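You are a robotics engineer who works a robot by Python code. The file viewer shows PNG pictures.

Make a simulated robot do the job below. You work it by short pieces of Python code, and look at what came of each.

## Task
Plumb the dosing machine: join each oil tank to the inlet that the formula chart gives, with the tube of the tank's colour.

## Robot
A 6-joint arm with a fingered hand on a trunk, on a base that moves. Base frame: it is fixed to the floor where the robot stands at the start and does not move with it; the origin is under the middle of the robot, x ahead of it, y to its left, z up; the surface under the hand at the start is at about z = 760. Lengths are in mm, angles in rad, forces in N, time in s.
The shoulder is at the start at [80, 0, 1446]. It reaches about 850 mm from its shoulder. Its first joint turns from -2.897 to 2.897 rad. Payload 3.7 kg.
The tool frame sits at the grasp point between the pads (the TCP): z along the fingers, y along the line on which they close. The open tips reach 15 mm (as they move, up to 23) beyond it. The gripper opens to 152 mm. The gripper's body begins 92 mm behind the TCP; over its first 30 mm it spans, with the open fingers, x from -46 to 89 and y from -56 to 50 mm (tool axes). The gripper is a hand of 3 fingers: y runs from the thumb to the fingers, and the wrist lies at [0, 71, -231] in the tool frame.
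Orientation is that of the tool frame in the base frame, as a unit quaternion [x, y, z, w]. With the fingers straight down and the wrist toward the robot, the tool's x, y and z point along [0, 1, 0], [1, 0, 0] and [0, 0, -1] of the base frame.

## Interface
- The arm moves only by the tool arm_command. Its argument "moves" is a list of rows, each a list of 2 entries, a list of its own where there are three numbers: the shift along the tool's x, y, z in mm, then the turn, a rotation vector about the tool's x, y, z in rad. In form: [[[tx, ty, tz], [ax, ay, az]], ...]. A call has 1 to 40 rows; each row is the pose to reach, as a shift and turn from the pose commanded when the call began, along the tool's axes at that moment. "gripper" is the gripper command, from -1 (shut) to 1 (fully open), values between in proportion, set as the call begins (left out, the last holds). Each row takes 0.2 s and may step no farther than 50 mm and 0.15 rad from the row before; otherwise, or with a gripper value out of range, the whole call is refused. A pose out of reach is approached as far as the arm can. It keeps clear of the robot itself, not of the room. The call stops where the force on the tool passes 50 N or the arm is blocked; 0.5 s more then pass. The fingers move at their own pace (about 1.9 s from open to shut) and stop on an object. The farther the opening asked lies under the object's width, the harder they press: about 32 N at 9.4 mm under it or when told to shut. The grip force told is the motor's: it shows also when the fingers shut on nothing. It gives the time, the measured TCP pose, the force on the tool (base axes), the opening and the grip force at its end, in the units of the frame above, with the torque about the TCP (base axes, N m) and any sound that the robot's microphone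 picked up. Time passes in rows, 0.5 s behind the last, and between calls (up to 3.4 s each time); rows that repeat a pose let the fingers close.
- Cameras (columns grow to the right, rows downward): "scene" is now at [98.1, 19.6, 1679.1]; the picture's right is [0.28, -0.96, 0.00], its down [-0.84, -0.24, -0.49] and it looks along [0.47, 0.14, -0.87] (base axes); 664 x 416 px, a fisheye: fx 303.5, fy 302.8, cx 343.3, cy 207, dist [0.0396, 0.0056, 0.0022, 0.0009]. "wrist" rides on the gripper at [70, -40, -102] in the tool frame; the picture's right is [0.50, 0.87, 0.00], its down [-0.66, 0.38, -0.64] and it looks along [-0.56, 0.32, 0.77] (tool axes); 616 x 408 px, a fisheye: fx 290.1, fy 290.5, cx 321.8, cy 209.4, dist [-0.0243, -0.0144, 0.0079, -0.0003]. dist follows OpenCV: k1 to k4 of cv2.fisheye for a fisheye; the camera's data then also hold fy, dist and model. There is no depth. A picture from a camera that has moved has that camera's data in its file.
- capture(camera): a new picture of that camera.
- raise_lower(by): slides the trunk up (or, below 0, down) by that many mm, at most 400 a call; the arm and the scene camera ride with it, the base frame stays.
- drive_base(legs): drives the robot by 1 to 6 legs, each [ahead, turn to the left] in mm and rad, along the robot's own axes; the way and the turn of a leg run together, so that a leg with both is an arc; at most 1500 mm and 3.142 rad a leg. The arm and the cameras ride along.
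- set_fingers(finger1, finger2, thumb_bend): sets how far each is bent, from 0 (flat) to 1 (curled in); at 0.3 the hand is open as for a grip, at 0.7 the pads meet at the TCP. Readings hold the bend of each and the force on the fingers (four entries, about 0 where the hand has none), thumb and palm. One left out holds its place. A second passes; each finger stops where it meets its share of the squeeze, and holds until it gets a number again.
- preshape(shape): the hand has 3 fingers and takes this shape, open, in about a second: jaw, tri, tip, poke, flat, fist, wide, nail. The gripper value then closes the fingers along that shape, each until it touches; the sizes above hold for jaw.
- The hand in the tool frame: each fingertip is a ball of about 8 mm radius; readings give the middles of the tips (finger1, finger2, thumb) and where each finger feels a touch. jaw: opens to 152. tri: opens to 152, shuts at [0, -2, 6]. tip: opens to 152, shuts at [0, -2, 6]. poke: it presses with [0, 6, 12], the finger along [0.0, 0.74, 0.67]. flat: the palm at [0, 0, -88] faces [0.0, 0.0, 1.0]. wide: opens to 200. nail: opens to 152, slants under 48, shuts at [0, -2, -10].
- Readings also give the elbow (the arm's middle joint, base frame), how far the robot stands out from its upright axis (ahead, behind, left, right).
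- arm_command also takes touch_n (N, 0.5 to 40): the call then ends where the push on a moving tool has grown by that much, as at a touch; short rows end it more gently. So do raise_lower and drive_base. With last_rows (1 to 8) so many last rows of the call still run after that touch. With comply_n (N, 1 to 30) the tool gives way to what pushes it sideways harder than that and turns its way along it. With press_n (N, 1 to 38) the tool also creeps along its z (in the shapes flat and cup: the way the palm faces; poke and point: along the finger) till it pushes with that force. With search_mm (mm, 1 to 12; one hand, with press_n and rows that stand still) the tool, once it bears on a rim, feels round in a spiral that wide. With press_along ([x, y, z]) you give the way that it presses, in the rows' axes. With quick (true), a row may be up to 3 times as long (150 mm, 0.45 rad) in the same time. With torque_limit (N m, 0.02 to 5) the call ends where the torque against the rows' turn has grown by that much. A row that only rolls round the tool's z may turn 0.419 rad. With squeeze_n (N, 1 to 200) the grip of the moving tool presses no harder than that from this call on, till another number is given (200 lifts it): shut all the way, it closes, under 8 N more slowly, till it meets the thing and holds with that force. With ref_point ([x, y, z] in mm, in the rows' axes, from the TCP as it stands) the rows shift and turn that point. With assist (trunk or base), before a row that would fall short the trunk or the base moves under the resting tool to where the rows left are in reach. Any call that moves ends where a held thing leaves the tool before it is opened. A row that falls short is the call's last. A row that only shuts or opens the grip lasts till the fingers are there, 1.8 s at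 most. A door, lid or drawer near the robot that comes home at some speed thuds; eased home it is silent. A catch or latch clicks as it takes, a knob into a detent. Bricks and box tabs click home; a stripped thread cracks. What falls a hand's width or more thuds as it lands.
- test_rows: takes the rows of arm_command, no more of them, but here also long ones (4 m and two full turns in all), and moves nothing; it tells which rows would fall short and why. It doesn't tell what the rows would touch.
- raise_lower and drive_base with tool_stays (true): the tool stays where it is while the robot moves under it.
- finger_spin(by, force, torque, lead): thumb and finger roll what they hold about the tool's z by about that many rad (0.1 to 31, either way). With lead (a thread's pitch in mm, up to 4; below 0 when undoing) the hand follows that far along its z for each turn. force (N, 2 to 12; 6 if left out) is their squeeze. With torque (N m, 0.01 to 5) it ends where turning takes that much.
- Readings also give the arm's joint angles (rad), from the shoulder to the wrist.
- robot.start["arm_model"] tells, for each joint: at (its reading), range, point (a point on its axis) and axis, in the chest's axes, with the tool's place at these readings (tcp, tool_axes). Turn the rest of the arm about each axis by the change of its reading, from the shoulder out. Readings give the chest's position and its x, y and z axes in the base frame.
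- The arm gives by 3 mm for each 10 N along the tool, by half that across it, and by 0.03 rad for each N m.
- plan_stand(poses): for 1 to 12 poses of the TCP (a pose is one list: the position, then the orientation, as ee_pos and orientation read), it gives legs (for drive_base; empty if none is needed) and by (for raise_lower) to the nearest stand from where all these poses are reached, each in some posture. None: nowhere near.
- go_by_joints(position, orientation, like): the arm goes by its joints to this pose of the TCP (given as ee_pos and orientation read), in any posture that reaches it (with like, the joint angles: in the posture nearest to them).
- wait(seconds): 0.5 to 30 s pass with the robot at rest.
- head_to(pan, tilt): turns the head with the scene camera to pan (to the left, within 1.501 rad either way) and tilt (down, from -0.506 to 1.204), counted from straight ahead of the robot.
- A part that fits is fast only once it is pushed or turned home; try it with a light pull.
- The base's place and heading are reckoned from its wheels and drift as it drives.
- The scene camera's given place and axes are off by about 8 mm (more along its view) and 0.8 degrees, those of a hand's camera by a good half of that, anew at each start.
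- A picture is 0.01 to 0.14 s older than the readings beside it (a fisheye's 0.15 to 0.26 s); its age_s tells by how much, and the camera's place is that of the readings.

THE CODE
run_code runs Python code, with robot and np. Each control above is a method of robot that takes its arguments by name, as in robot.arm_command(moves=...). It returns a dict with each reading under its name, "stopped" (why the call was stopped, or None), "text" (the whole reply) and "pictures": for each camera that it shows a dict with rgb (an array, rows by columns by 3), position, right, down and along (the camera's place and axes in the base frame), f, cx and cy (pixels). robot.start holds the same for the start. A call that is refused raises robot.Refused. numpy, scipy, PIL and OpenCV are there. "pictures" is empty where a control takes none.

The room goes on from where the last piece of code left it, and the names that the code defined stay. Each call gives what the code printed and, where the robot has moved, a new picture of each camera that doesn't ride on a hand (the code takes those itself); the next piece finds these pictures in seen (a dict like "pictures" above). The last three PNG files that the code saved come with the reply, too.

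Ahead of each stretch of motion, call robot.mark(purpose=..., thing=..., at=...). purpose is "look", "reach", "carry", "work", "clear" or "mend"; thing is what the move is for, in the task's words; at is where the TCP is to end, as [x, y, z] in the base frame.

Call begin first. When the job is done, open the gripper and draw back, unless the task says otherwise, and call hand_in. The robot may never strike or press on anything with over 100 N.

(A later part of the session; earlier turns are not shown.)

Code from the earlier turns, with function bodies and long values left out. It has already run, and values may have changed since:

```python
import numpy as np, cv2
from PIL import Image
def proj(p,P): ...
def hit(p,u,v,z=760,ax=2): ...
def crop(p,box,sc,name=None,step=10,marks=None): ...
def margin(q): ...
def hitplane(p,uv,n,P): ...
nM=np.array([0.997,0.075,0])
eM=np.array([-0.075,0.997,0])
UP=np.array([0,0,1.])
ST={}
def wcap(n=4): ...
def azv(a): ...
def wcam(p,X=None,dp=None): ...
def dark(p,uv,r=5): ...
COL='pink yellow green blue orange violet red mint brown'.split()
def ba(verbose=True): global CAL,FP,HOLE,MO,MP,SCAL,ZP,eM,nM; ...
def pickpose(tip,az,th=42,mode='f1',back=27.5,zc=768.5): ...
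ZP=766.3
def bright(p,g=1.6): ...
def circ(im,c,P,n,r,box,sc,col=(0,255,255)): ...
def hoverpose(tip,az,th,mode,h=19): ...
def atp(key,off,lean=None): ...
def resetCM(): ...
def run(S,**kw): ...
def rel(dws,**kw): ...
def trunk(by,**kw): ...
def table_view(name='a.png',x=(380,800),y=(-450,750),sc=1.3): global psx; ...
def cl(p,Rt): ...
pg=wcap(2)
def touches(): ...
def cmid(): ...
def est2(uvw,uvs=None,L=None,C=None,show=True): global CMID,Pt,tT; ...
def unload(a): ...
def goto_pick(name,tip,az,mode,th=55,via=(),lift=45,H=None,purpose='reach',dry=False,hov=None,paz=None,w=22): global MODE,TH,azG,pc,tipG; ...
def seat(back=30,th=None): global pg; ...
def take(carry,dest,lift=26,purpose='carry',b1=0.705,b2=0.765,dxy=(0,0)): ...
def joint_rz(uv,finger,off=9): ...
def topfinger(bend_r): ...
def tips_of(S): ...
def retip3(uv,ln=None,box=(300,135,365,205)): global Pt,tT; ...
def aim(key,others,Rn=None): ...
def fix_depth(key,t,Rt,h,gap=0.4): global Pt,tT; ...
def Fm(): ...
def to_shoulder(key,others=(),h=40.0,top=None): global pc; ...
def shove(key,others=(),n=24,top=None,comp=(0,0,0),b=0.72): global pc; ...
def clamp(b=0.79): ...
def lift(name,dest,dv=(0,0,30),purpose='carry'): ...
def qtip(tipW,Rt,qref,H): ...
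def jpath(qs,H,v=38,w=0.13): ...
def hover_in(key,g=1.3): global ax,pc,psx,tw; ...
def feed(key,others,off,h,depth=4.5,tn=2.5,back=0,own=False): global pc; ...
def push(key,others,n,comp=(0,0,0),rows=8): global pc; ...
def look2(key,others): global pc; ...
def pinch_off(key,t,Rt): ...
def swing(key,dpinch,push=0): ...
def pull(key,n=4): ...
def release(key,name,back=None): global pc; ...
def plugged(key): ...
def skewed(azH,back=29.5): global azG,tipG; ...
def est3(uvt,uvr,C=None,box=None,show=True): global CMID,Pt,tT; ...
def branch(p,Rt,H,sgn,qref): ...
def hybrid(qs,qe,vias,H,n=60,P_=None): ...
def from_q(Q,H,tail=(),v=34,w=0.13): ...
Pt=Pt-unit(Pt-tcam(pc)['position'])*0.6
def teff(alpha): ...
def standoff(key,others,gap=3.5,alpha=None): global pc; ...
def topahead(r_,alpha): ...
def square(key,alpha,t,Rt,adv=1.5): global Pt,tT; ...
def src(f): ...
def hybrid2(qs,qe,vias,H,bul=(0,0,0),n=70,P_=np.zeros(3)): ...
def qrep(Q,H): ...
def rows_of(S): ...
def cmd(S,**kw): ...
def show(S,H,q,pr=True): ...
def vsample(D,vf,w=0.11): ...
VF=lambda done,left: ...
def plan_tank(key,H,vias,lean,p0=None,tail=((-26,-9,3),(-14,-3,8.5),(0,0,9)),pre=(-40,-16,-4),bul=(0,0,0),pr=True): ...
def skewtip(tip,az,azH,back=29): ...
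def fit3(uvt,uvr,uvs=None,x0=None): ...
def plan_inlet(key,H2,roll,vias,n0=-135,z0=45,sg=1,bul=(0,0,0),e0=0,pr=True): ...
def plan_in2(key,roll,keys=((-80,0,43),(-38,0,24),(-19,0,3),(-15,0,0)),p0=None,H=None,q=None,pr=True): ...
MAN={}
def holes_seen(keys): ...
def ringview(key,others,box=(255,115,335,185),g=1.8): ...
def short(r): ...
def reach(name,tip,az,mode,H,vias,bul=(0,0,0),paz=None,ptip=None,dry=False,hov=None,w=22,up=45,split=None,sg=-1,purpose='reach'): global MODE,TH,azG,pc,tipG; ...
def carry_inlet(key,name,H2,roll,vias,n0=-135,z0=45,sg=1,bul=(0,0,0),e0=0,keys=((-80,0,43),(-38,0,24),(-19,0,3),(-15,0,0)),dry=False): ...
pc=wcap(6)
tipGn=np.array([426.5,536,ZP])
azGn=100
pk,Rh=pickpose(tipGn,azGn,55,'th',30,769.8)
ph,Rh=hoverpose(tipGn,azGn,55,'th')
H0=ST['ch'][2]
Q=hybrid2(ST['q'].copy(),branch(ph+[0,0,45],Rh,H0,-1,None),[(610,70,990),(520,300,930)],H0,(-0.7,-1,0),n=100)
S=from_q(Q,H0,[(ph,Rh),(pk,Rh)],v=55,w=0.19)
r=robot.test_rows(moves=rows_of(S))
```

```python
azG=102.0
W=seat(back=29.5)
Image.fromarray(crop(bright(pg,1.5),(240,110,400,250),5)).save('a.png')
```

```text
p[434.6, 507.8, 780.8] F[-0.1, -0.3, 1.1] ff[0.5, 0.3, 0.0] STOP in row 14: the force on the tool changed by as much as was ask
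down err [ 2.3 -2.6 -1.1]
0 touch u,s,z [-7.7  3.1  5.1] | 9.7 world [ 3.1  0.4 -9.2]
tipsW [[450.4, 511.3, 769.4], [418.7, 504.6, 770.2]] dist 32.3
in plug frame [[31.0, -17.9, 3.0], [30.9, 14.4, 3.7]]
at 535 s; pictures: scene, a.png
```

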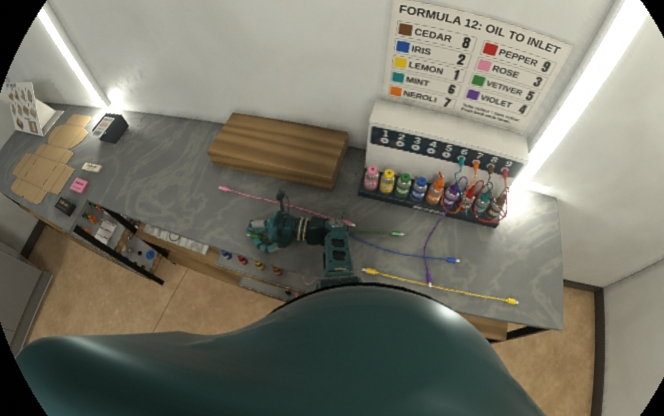

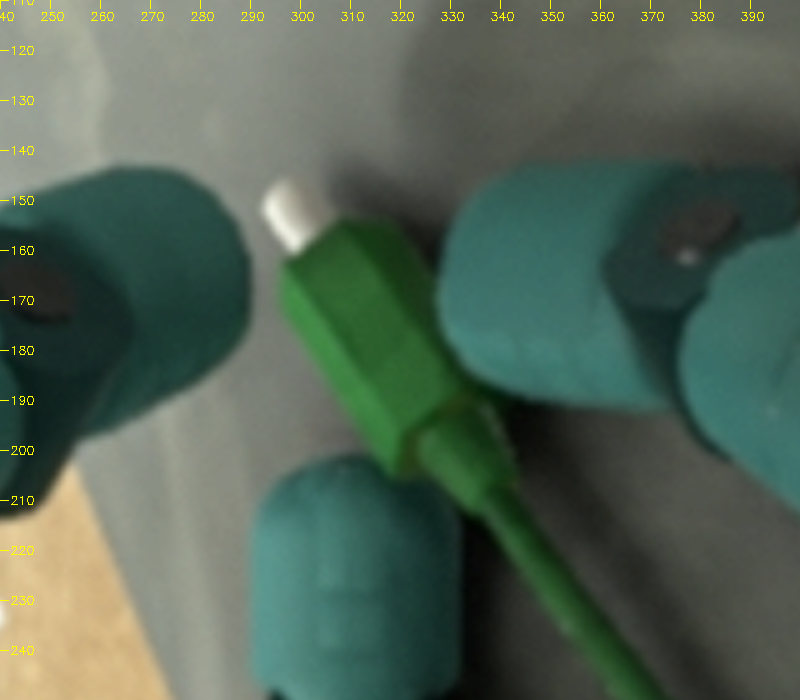

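```python
t_=azv(azG); rel([t_*1.0+UP*0.6,t_*2.2+np.cross(UP,t_)*1.2+UP*0.4])
clamp()
```

```text
p[433.1, 510.4, 781.3] F[-0.1, -0.1, 0.1] ff[0.3, 0.1, 0.0]
p[433.0, 510.5, 780.9] F[-0.6, 0.2, 0.1] ff[13.0, 13.4, 0.0]
0 touch u,s,z [-2.9 -6.1  5.3] | 8.6 world [-6.5  1.4 -5.4]
1 touch u,s,z [-3.8  4.3  4.2] | 7.1 world [ 4.   2.1 -5.5]
tipsW [[443.9, 513.1, 773.5], [423.1, 509.2, 773.2]] dist 21.2
[[11.0, 6.0, 4.1], [-10.2, 5.9, 4.6], [-0.1, -22.8, 5.9]] [0.69, 0.69, 0.62]
at 536 s; pictures: scene, a.png
```

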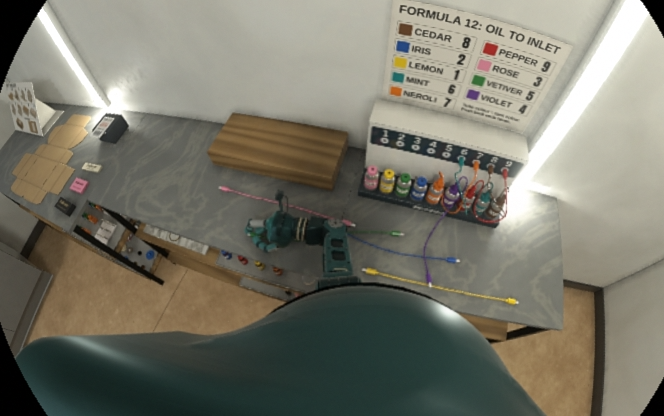

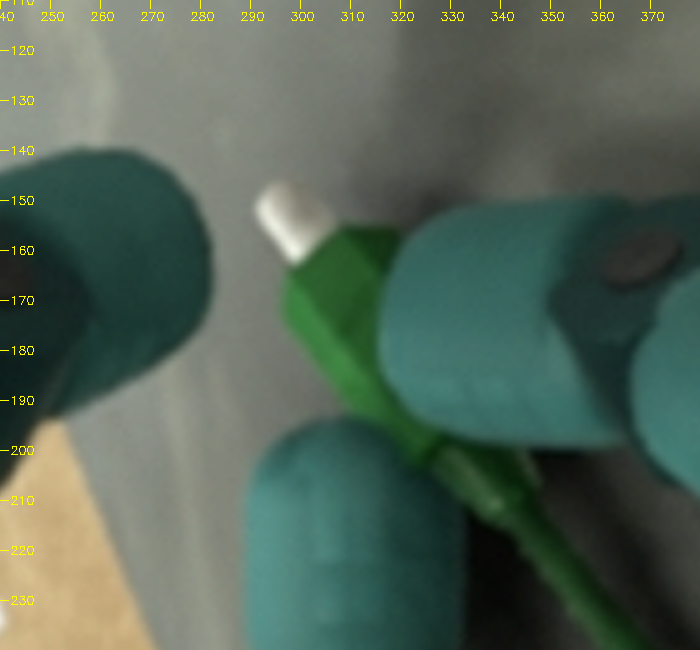

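```python
lift('green tube',HOLE['green']+[0,0,30],dv=(12,-6,32))
box=np.array((280,138,360,222)); crop(bright(pc,1.6),box,11,'b.png',5)
```

```text
p[445.6, 505.9, 812.0] F[0.9, 0.3, 0.3] ff[13.0, 13.4, 0.1]
0 touch u,s,z [-3.2 -5.3  4.7] | 7.8 world [-5.6  0.9 -5.3]
1 touch u,s,z [-3.1  4.7  4.9] | 7.5 world [ 4.1  3.2 -5.4]
[[11.0, 6.0, 4.1], [-10.2, 5.9, 4.6], [-0.1, -22.8, 5.9]]
at 538 s; pictures: scene, a.png, b.png
```

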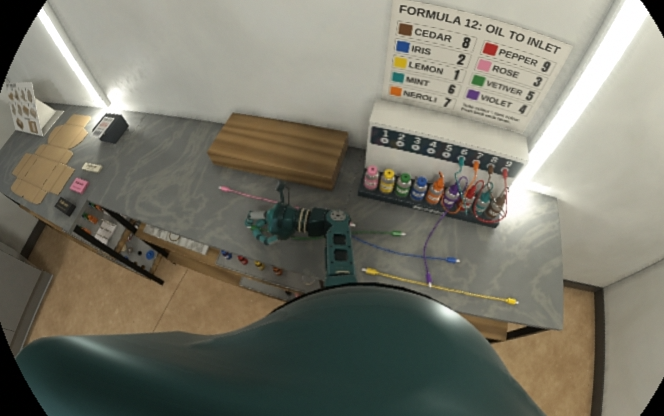

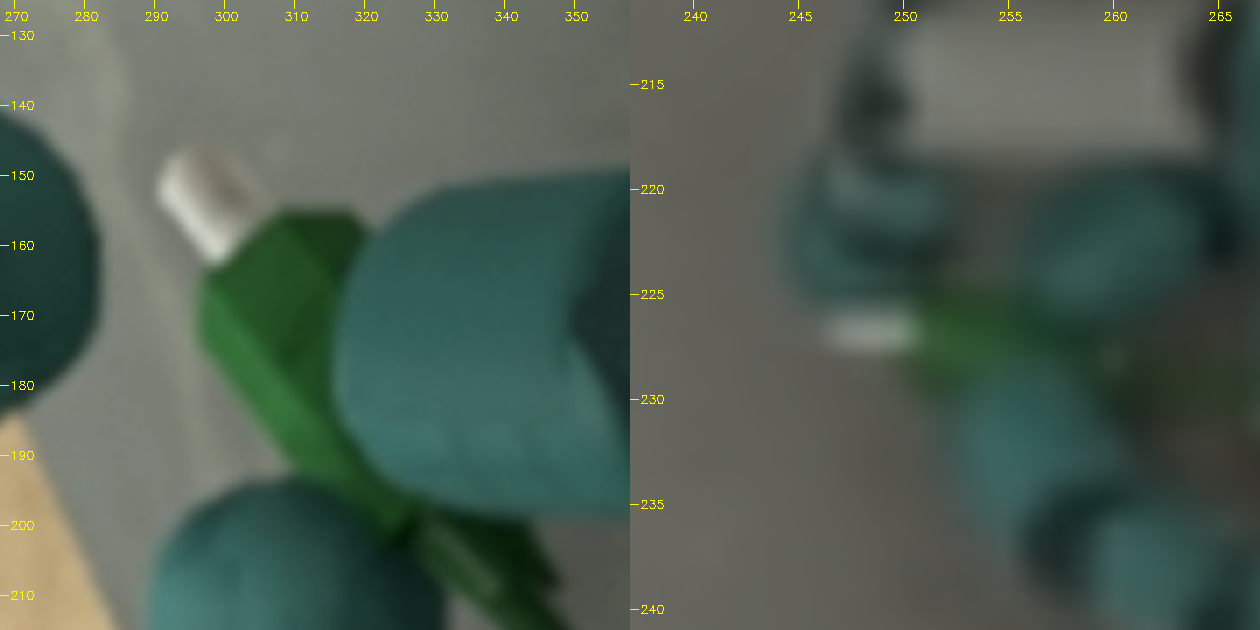

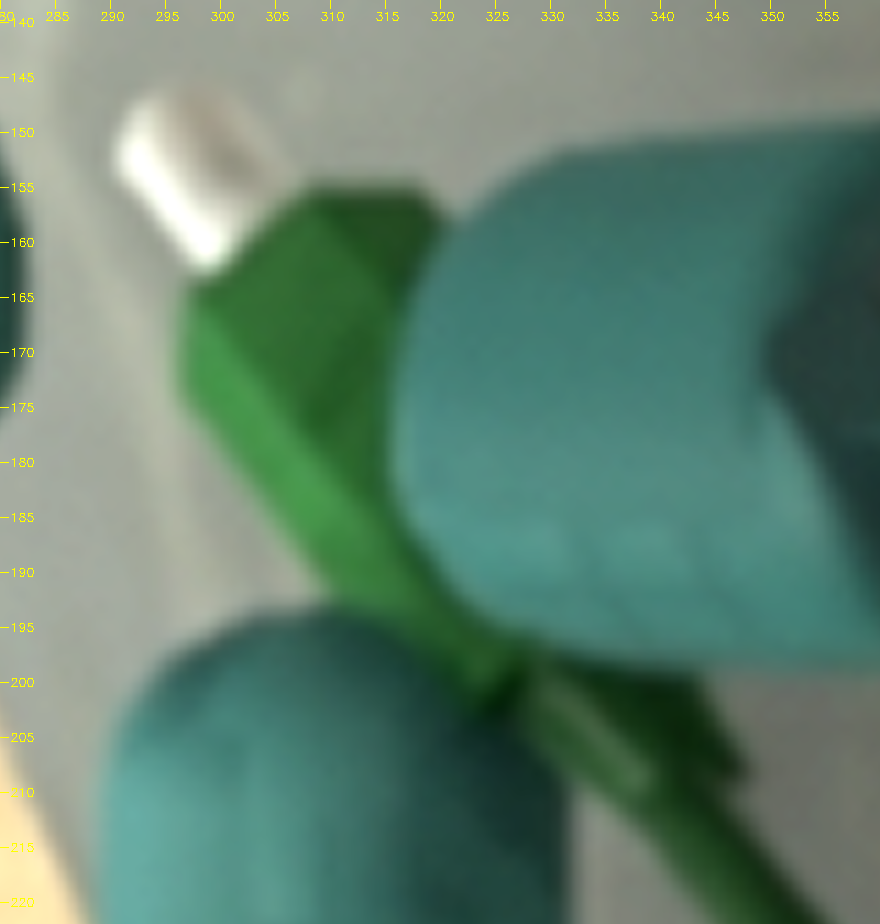

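```python
est2((297.6,152.2),(247.5,226.8),show=False)
est3((297.6,152.2),(343.7,210.3))
LEAN=150
for Ht in (1380,1400,1420,1440):
    p,Rt=atp('green',(0,0,-8.7),LEAN); q=branch(p,Rt,Ht,-1,None); p2,_=atp('green',(-40,-16,-4),LEAN); q2=branch(p2,Rt,Ht,-1,None); print(Ht,q,round(margin(q),2),round(margin(q2),2))
print(cl(p,Rt), ST['p']+ST['R']@Pt)
S=plan_tank('green',1410,[(540,490,880),(610,380,870),(630,260,868),(645,170,868)],LEAN)
```

```text
L plane 154.1 L tri 157.0 res [ 0.2  0.3 -0.  -0. ] | tip [ 7.9 -0.9 32.9] C [-9.1  0.1  9.2] alpha 35.5 side -1.9 ahead 29.2
tip [ 8.2  0.1 31.2] C [-9.1  0.1  9.2] alpha 39.2 side -0.6 ahead 28.0 L 154.1 res [-0.1  0.  -0.2  0.1  0.4  0.5 -0.1]
1380 [-0.091  0.495  0.     1.283  0.017 -1.782  0.677] 0.22 0.12
1400 [-0.091  0.492  0.     1.212  0.017 -1.708  0.675] 0.3 0.19
1420 [-0.091  0.495  0.     1.131  0.016 -1.631  0.674] 0.38 0.27
1440 [-0.091  0.504  0.     1.039  0.016 -1.547  0.673] 0.46 0.34
{'caps': (18.1, 10), 'tanks': (24.8, 10), 'body': (42.9, 2)} [439.424 535.499 800.856]
(np.float64(2.02), np.float64(0.23), np.float64(41.0))
rows 25 margin 0.23 clear 29.0 dq 0.11 q end [-0.091  0.493  0.     1.24   0.017 -1.737  0.676]
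[452. 533. 882.] 103 -2 | [474. 526. 882.] 104 1 | [497. 517. 882.] 105 5 | [517. 506. 881.] 105 9 | [535. 494. 880.] 106 13 | [551. 480. 879.] 106 17 | [567. 462. 877.] 105 22 | [582. 442. 875.] 104 27 | [595. 419. 873.] 102 32 | [605. 395. 871.] 100 36 | [612. 372. 870.] 98 41 | [617. 347. 869.] 95 46 | [622. 319. 869.] 92 52 | [625. 291. 868.] 89 57 | [630. 262. 868.] 85 63 | [634. 232. 868.] 80 68 | [638. 201. 868.] 74 74 | [644. 173. 868.] 67 80 | [657. 151. 868.] 60 86 | [671. 139. 869.] 7 90 | [683. 145. 875.] 7 90 | [691. 151. 879.] -11 90 | [698. 154. 881.] -11 90 | [704. 156. 881.] -11 90 | [708. 157. 881.] -11 90 |
at 538 s; pictures: a.png
```

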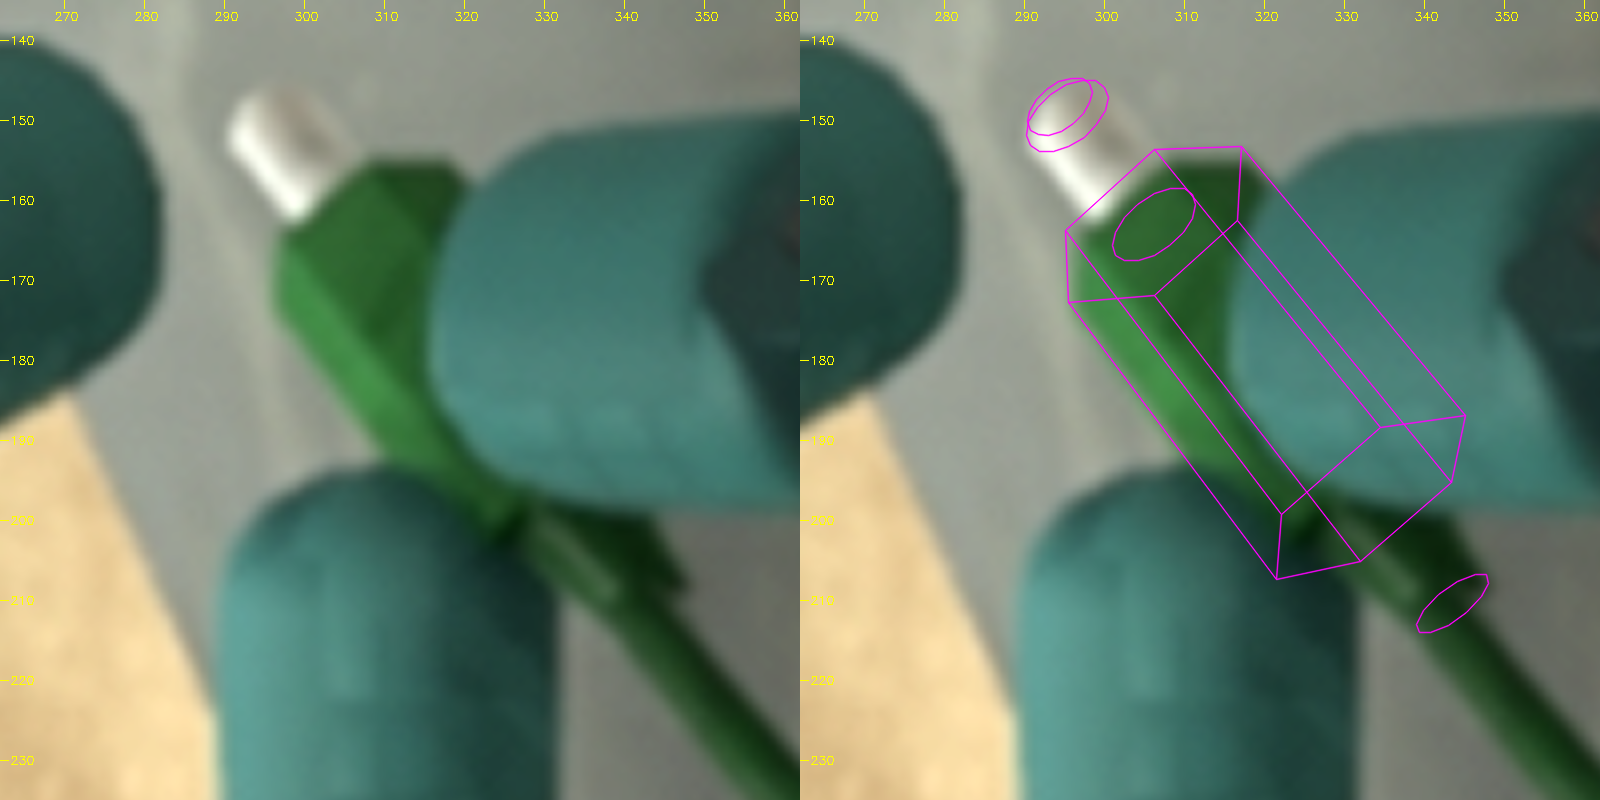

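```python
def carry_tank(key,H,vias,lean,**kw):
    S=plan_tank(key,H,vias,lean,pr=False,**kw)
    if not S: return
    robot.mark(purpose='carry',thing='%s tube to the %s tank'%(key,key),at=S[-1][0].round().tolist())
    if abs(H-ST['ch'][2])>5: trunk(H-ST['ch'][2])
    S=plan_tank(key,ST['ch'][2],vias,lean,pr=False,**kw); resetCM()
    r=run(S); touches()
    if np.linalg.norm(ST['p']-S[-1][0])>10: print('fell short',r['text'][:300])
    hover_in(key)
carry_tank('green',1410,[(540,490,880),(610,380,870),(630,260,868),(645,170,868)],LEAN)
```

```text
(np.float64(2.02), np.float64(0.23), np.float64(41.0))
rows 25 margin 0.23 clear 29.0 dq 0.11 q end [-0.091  0.493  0.     1.24   0.017 -1.737  0.676]
p[446.8, 504.7, 893.7] F[-0.5, -0.7, -2.1] ff[13.0, 13.2, 0.0]
(np.float64(2.02), np.float64(0.22), np.float64(41.0))
rows 25 margin 0.22 clear 29.0 dq 0.11 q end [-0.093  0.491  0.     1.251  0.017 -1.746  0.678]
p[696.3, 164.5, 909.4] F[0.8, 0.3, -0.3] ff[13.3, 13.5, 0.0]
0 touch u,s,z [-3.7 -5.2  6.1] | 8.8 world [ 3.3 -7.8 -2.4]
1 touch u,s,z [-3.5  3.7  5.6] | 7.6 world [ 7.3  0.2 -2. ]
tip-hole n,e,z [-0.9  1.8  8.3] axis n,e,z [ 0. -0. -1.]
at 544 s; pictures: scene, a.png, b.png
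```

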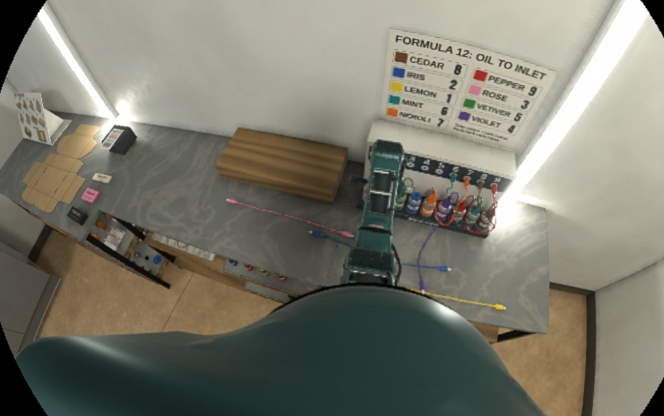

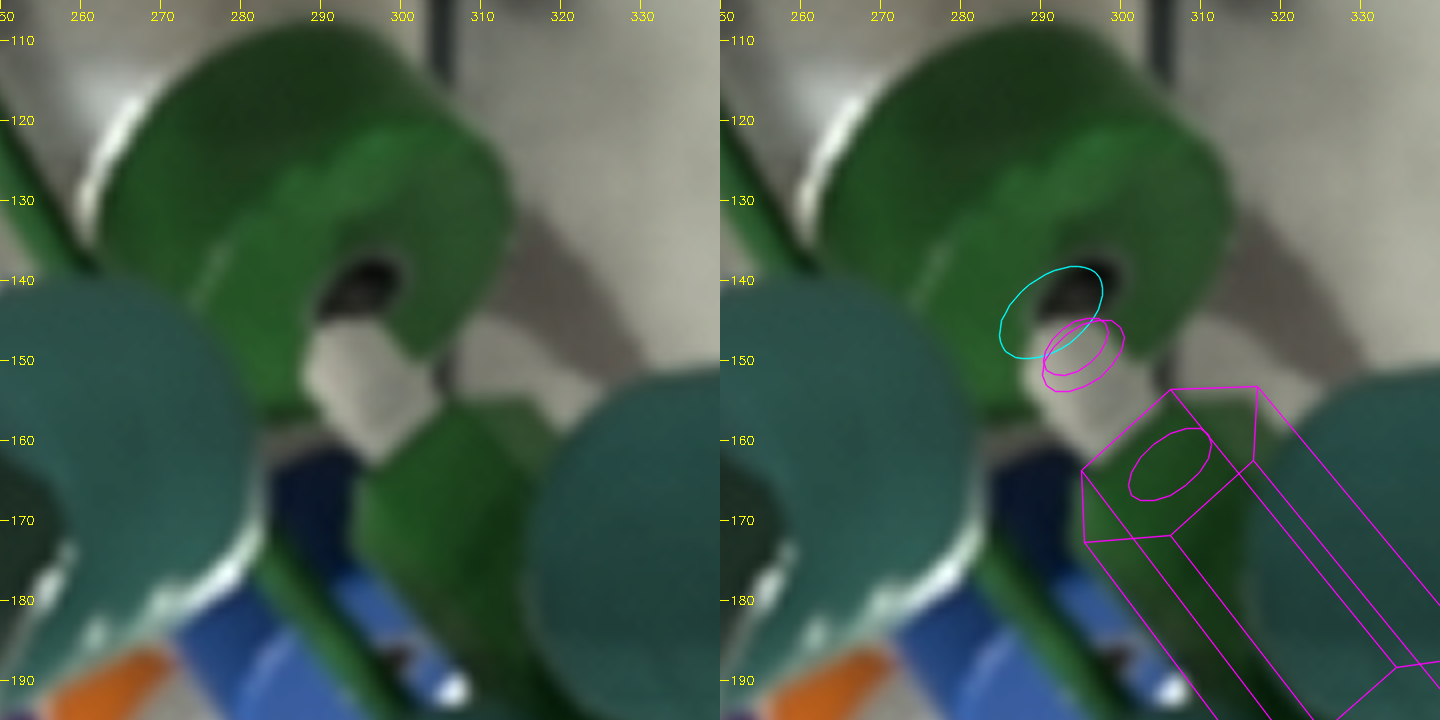

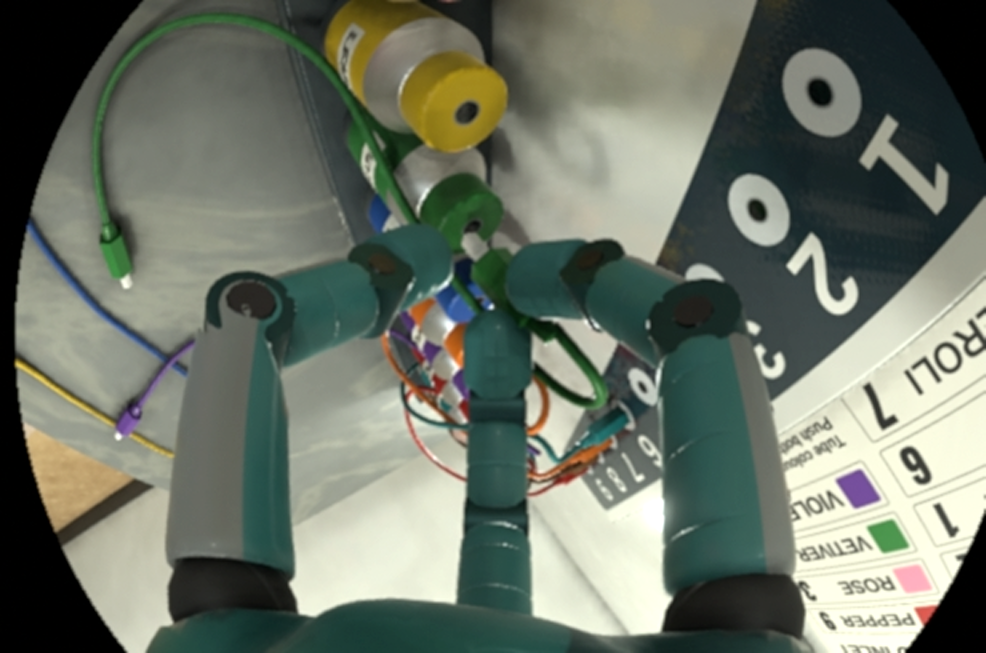

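```python
retip3((295.3,152.9),box=(275,130,335,190))
O=[1,2,'yellow']
t,Rt,h,off=aim('green',O)
MAN['green']=(294.9,141.7); t,Rt,h,off=aim('green',O+['green'])
MAN['green']=(294.9,141.7); t,Rt,h,off=aim('green',['green'])
MAN['green']=(294.9,141.7); look2('green',O+['green']); print(holes_seen(O),proj(wcam(pc),np.array([HOLE[k] for k in O])))
```

```text
L 153.0 plane 152.3 tip [ 9.3 -0.3 30. ] alpha 42.5 side -1.3 ahead 27.8 was 28.0
pose fix [-1.6  0.1  0.5]
end gap 5.6 off n,e [ 4.2 -2.7] misalign 3.0
pose fix [-2.5  0.4  0.8]
end gap 5.9 off n,e [ 5.1 -3.1] misalign 3.0
pose fix [-2.  -0.9 -0.2]
end gap 5.0 off n,e [ 4.6 -1.7] misalign 3.0
pose fix [-2.5  0.4  0.8]
end gap 6.0 off n,e [ 5.1 -3.1] misalign 3.0
{1: (np.float64(511.6994513582229), np.float64(57.57018600294392)), 2: (np.float64(472.97984867201984), np.float64(130.95035515750467))} [[511.623  57.625]
 [471.879 132.968]
 [286.791  71.706]]
at 544 s; pictures: a.png
```

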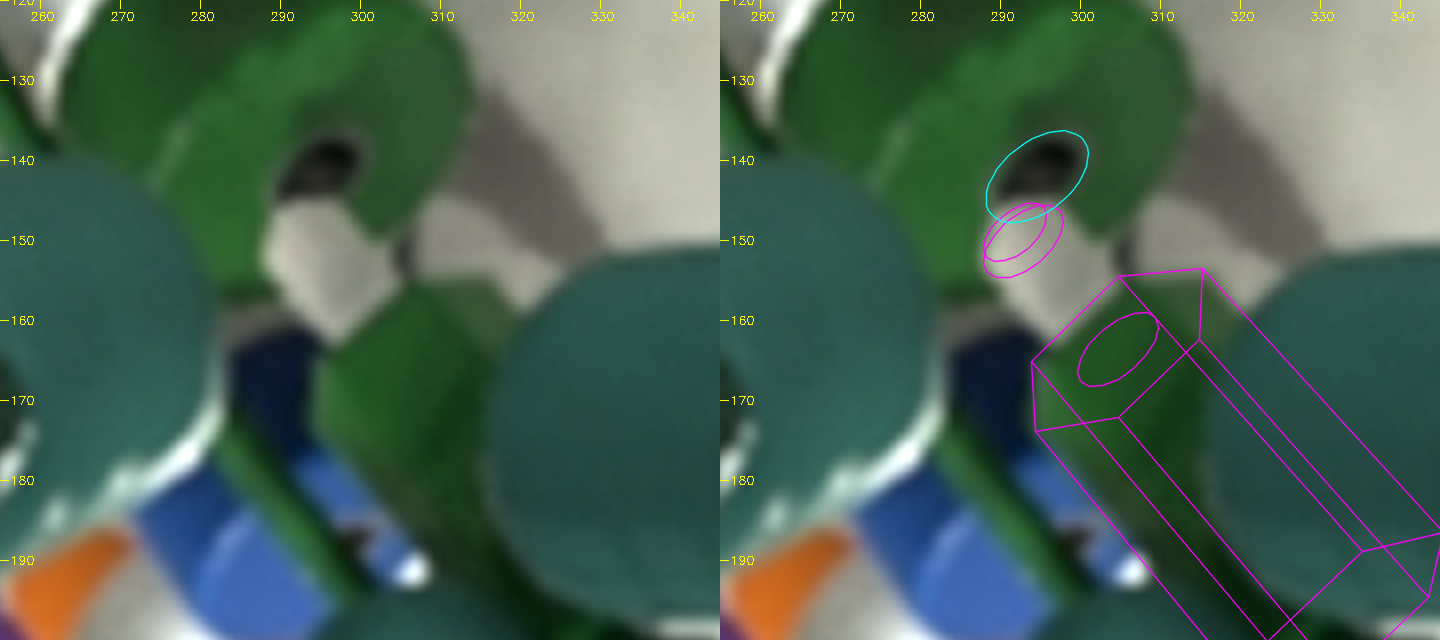

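```python
yy=dark(pc,np.array([291.9,70]),6); print(yy)
MAN['green']=(294.9,141.7); MAN['yellow']=yy; t,Rt,h,off=aim('green',['green','yellow'])
c=wcam(pc); print('hits',hit(c,294.9,141.7,872.07)-HOLE['green'],hit(c,*yy,872.07)-HOLE['yellow'])
for k,uv in holes_seen([1,2]).items(): print(k,(hitplane(c,*uv,HOLE[k],nM)-HOLE[k]).round(1) if False else uv)
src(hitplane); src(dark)
```

```text
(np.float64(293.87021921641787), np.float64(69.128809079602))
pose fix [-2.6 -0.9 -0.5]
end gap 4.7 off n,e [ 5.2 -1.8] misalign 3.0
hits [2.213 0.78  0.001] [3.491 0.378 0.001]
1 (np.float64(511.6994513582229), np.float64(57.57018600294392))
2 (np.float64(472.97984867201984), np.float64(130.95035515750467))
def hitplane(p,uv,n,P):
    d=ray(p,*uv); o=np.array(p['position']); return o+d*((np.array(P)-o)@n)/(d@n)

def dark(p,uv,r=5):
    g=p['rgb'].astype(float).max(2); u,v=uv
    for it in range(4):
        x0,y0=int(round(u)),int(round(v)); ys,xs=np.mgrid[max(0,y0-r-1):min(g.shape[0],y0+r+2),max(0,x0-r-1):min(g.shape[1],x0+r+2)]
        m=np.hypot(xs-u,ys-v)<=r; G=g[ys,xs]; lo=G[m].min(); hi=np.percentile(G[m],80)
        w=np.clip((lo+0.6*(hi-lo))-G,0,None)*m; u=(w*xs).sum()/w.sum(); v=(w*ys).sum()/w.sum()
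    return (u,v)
at 544 s; pictures: none, as the robot has not moved
```

```python
robot.mark(purpose='work',thing='green tube plug into the green tank',at=(ST['p']-UP*17+nM*5).round().tolist())
HOLE['green']=HOLE['green']+[1.5,0.6,0]; HOLE['yellow']=HOLE['yellow']+[2.6,0.5,0]; HOLE['pink']=HOLE['pink']+[3.0,0.5,0]; HOLE['blue']=HOLE['blue']+[0.8,0.3,0]
MAN['green']=(294.9,141.7); MAN['yellow']=yy
t,Rt,h,off=standoff('green',['green','yellow'],gap=4.0)
```

```text
pose fix [-0.8  0.  -0. ]
end gap 5.2 off n,e [ 4.9 -2.1] misalign 3.0
{'caps': (23.2, 10), 'tanks': (34.9, 10), 'body': (42.1, 0)}
p[699.6, 163.2, 909.5] F[-0.6, 0.8, -0.5] ff[13.3, 13.4, 0.0]
pose fix [ 1.1  1.2 -0.8]
end gap 4.8 off n,e [-2.7 -0.6] misalign 0.3
at 546 s; pictures: scene, a.png
```

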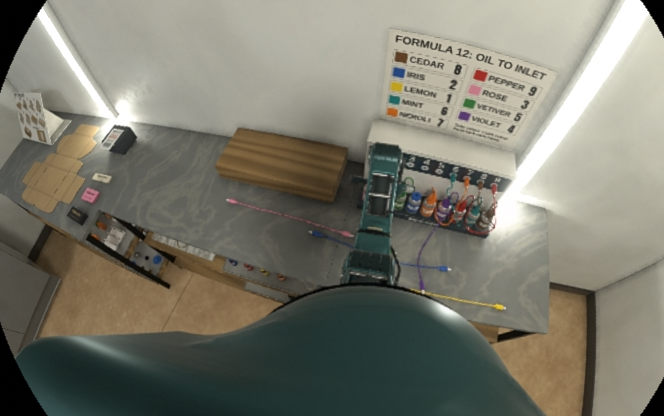

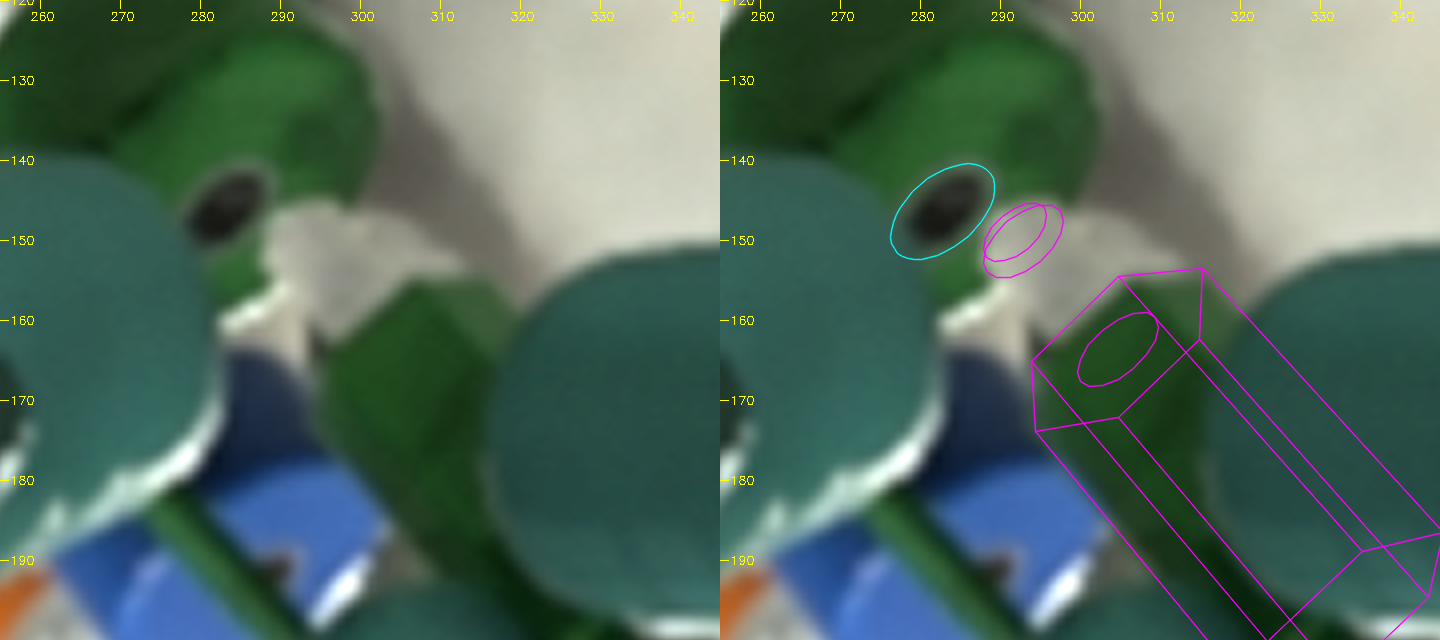

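```python
O=['yellow']
t,Rt,h,off=feed('green',O,off,h); print(Fm())
```

```text
p[697.1, 162.6, 902.4] F[0.1, 0.1, 0.1] ff[13.6, 13.8, 0.0] STOP in row 9: the force on the tool changed by as much as was aske
0 touch u,s,z [-4.6 -5.3  5.6] | 9.0 world [ 3.7 -8.1 -1.2]
1 touch u,s,z [-2.9  5.2  6.4] | 8.7 world [ 8.2  1.4 -2.7]
end gap -0.8 off n,e [1.3 1.3] misalign 0.3
[0.1 0.1 0.1]
at 548 s; pictures: scene, a.png
```

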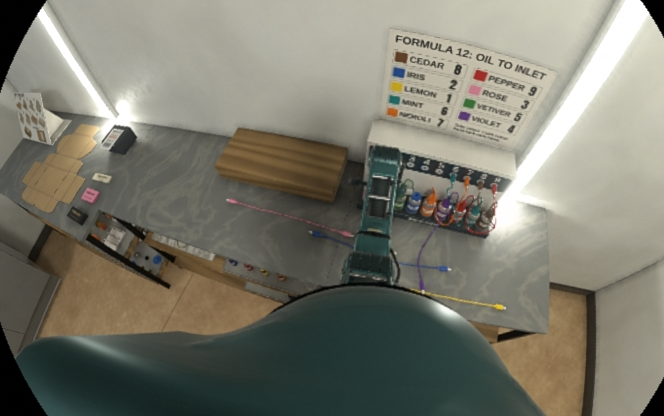

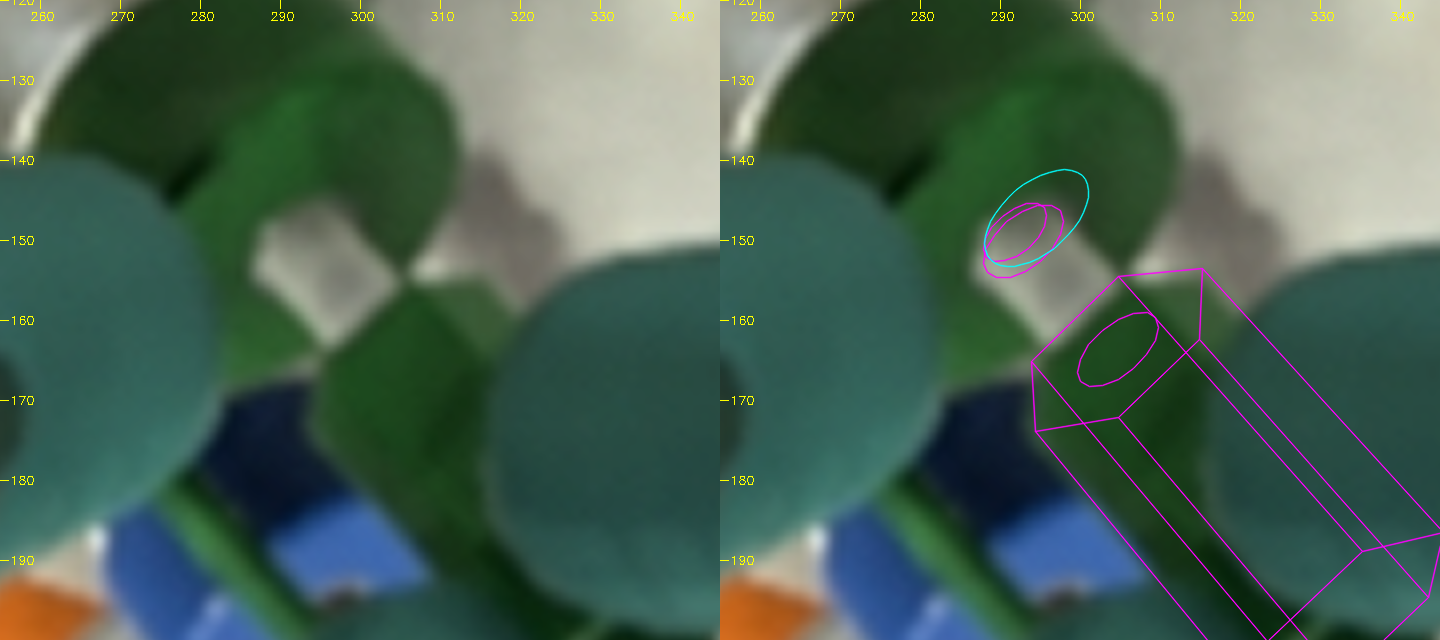

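```python
def holes_seen(keys):
    c=wcam(pc); D={}
    for k in keys:
        if k in MAN: D[k]=np.array(MAN.pop(k),float); continue
        uv=proj(c,HOLE[k]); r=max(3,int(round(3.3*290/np.linalg.norm(HOLE[k]-c['position']))))
        if not(8<uv[0]<608 and 8<uv[1]<400): continue
        x=dark(pc,uv,r)
        if np.hypot(*(x-uv))<(6.5 if k in COL else 4.5): D[k]=x
    return D
print(holes_seen(O),proj(wcam(pc),HOLE['yellow'])); aim('green',O)
r=push('green',O,9,comp=-nM*0.6+eM*0.7)
```

```text
{} [293.806  71.914]
end gap -0.8 off n,e [1.3 1.3] misalign 0.3
p[697.9, 162.1, 901.8] F[0.3, -0.7, 8.0] ff[14.1, 14.7, 0.0]
0 touch u,s,z [-3.5 -4.8  4.7] | 7.6 world [ 2.7 -7.  -1.2]
1 touch u,s,z [-3.9  4.   5.7] | 8.0 world [ 7.9  0.2 -1.4]
moved n,e,z [ 0.8 -0.6 -0.6] F [ 0.2 -0.7  8. ]
pose fix [ 1.4  2.  -0.6]
end gap -2.1 off n,e [-1.4 -0.1] misalign 0.5
at 550 s; pictures: scene, a.png
```

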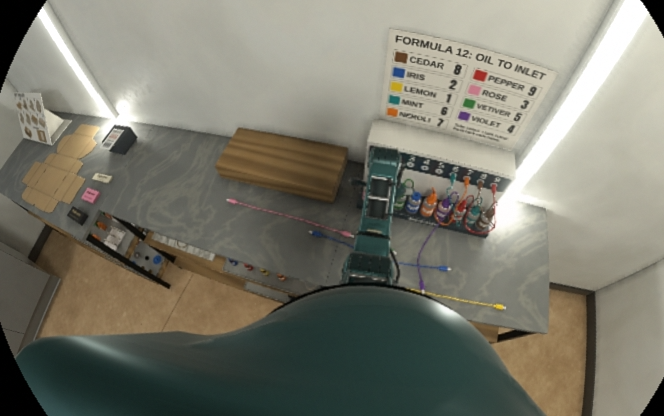

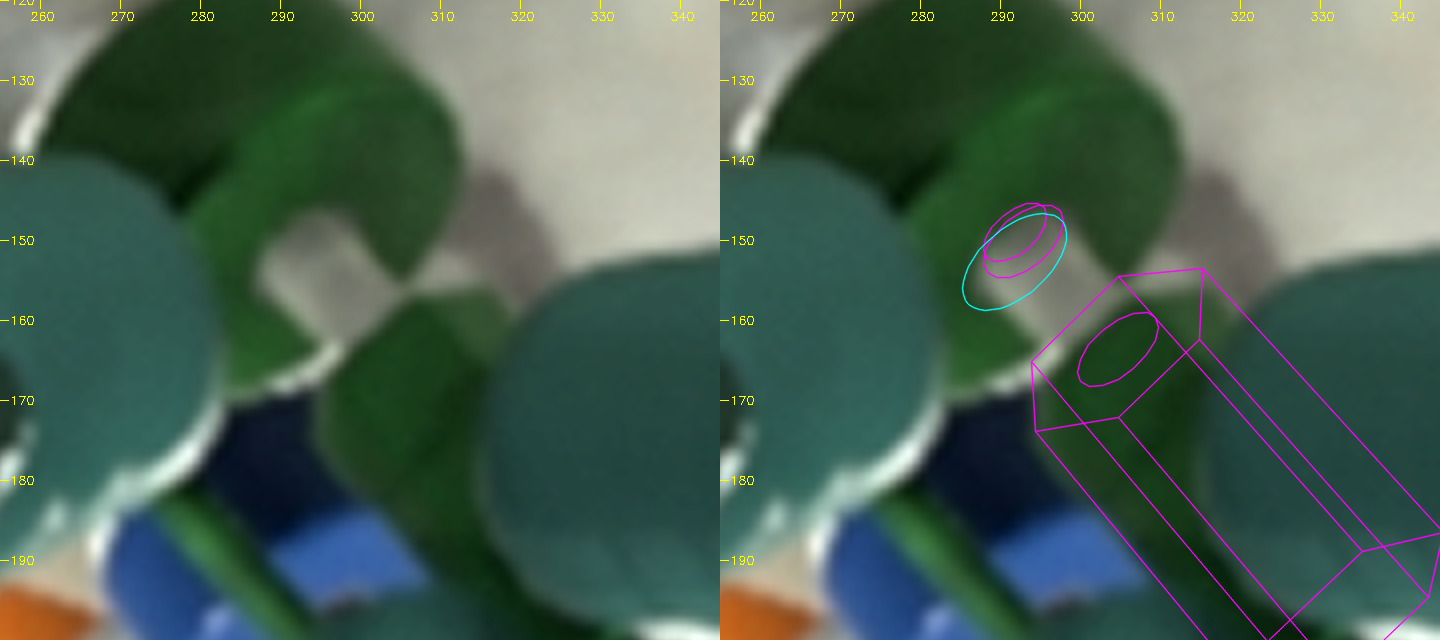

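```python
c=wcam(pc); dv=hit(c,293.7,151.8,872)-hit(c,292.3,150.2,872); print(np.round([dv@nM,dv@eM],2))
unload(-UP); print(Fm())
t,Rt,h,off=feed('green',O,dv*1.0,0.0,depth=4.5,tn=3,back=1.0); print(Fm())
```

```text
[ 0.81 -1.91]
p[695.5, 162.4, 902.7] F[0.7, 0.0, 0.2] ff[14.2, 14.5, 0.0]
[ 0.7 -0.1  0.2]
p[697.4, 160.2, 902.0] F[1.1, -0.3, 1.0] ff[14.3, 14.3, 0.0] STOP in row 7: the force on the tool changed by as much as was aske
0 touch u,s,z [-2.9 -3.7  5.4] | 7.2 world [ 3.3 -6.  -2.1]
1 touch u,s,z [-4.1  4.4  5.8] | 8.4 world [ 8.2  0.5 -1.4]
end gap -1.6 off n,e [1.3 3.7] misalign 0.3
[ 1.1 -0.4  1. ]
at 553 s; pictures: scene, a.png
```

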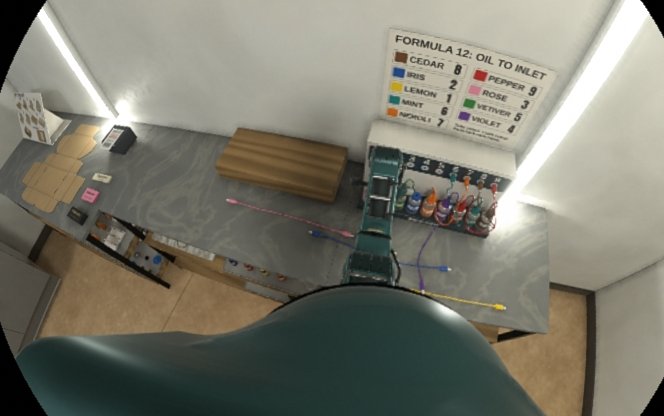

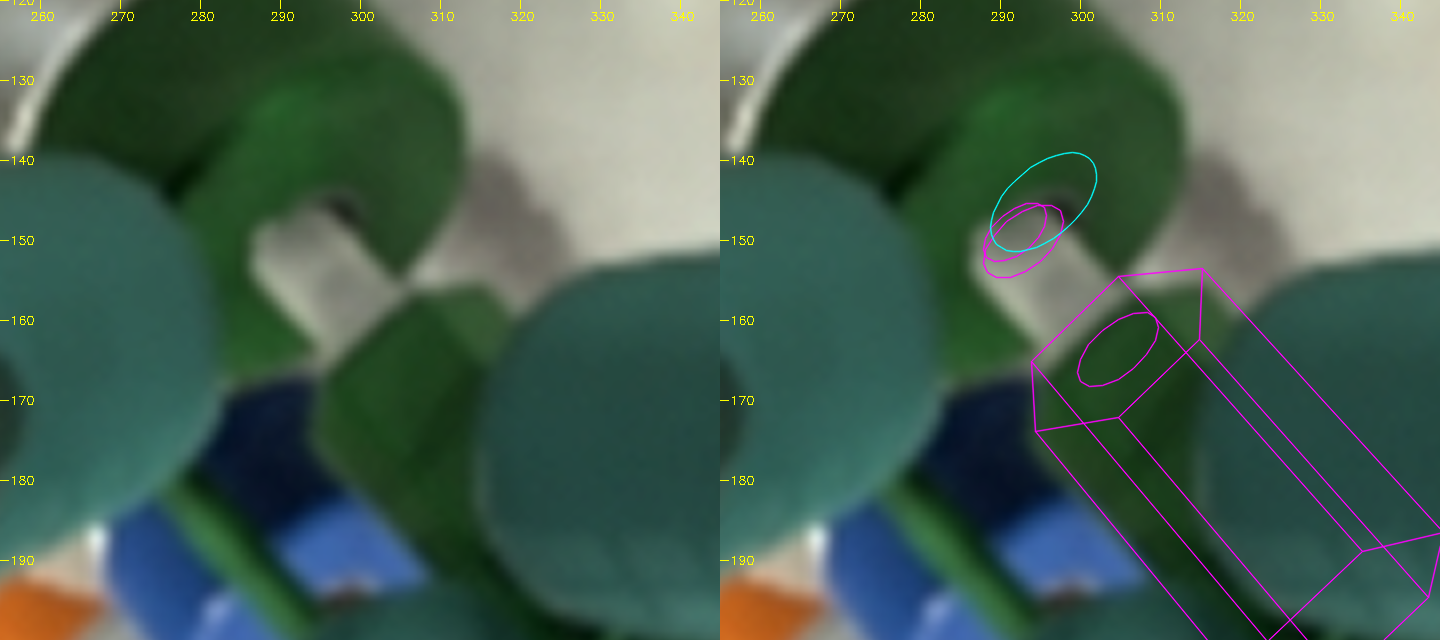

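```python
pc=wcap(10); box=np.array((276,132,316,168)); im=crop(bright(pc,1.8),box,18,None,5)
c=wcam(pc); Hh=hit(c,294.4,148.9,872); Es=hit(c,290.7,149.8,872); im2=im.copy(); circ(im2,c,Hh,UP,3.3,box,18); circ(im2,c,Hh,UP,13,box,18); circ(im2,c,Es,UP,2.5,box,18); circ(im2,c,Es+UP*0.9,UP,3.2,box,18)
Image.fromarray(np.hstack([im,im2])).save('a.png'); dv=Hh-Es; print(np.round([dv@nM,dv@eM],2))
```

```text
[ 2.27 -0.83]
at 553 s; pictures: a.png
```

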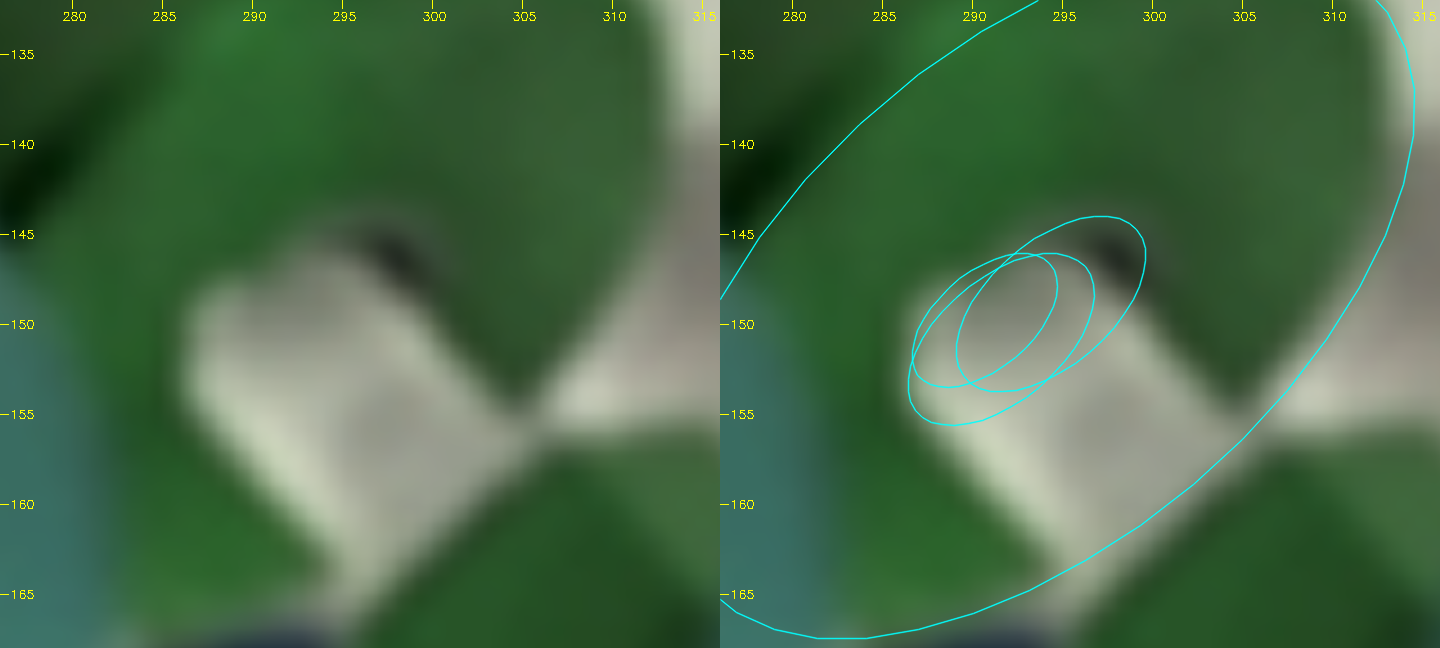

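```python
t,Rt,h,off=feed('green',O,nM*2.1-eM*0.9,0.0,depth=4.5,tn=3,back=1.0); print(Fm())
```

```text
p[698.9, 160.5, 899.0] F[-0.3, -0.6, 0.8] ff[14.9, 15.3, 0.1] STOP in row 7: the force on the tool changed by as much as was aske
0 touch u,s,z [-2.2 -3.8  5.7] | 7.2 world [ 2.9 -5.9 -2.8]
1 touch u,s,z [-3.5  4.5  5.9] | 8.2 world [ 7.9  0.8 -1.9]
pose fix [ 1.4  1.5 -0.2]
end gap -4.8 off n,e [-2.3  2.2] misalign 0.3
[-0.4 -0.6  0.8]
at 555 s; pictures: scene, a.png
```

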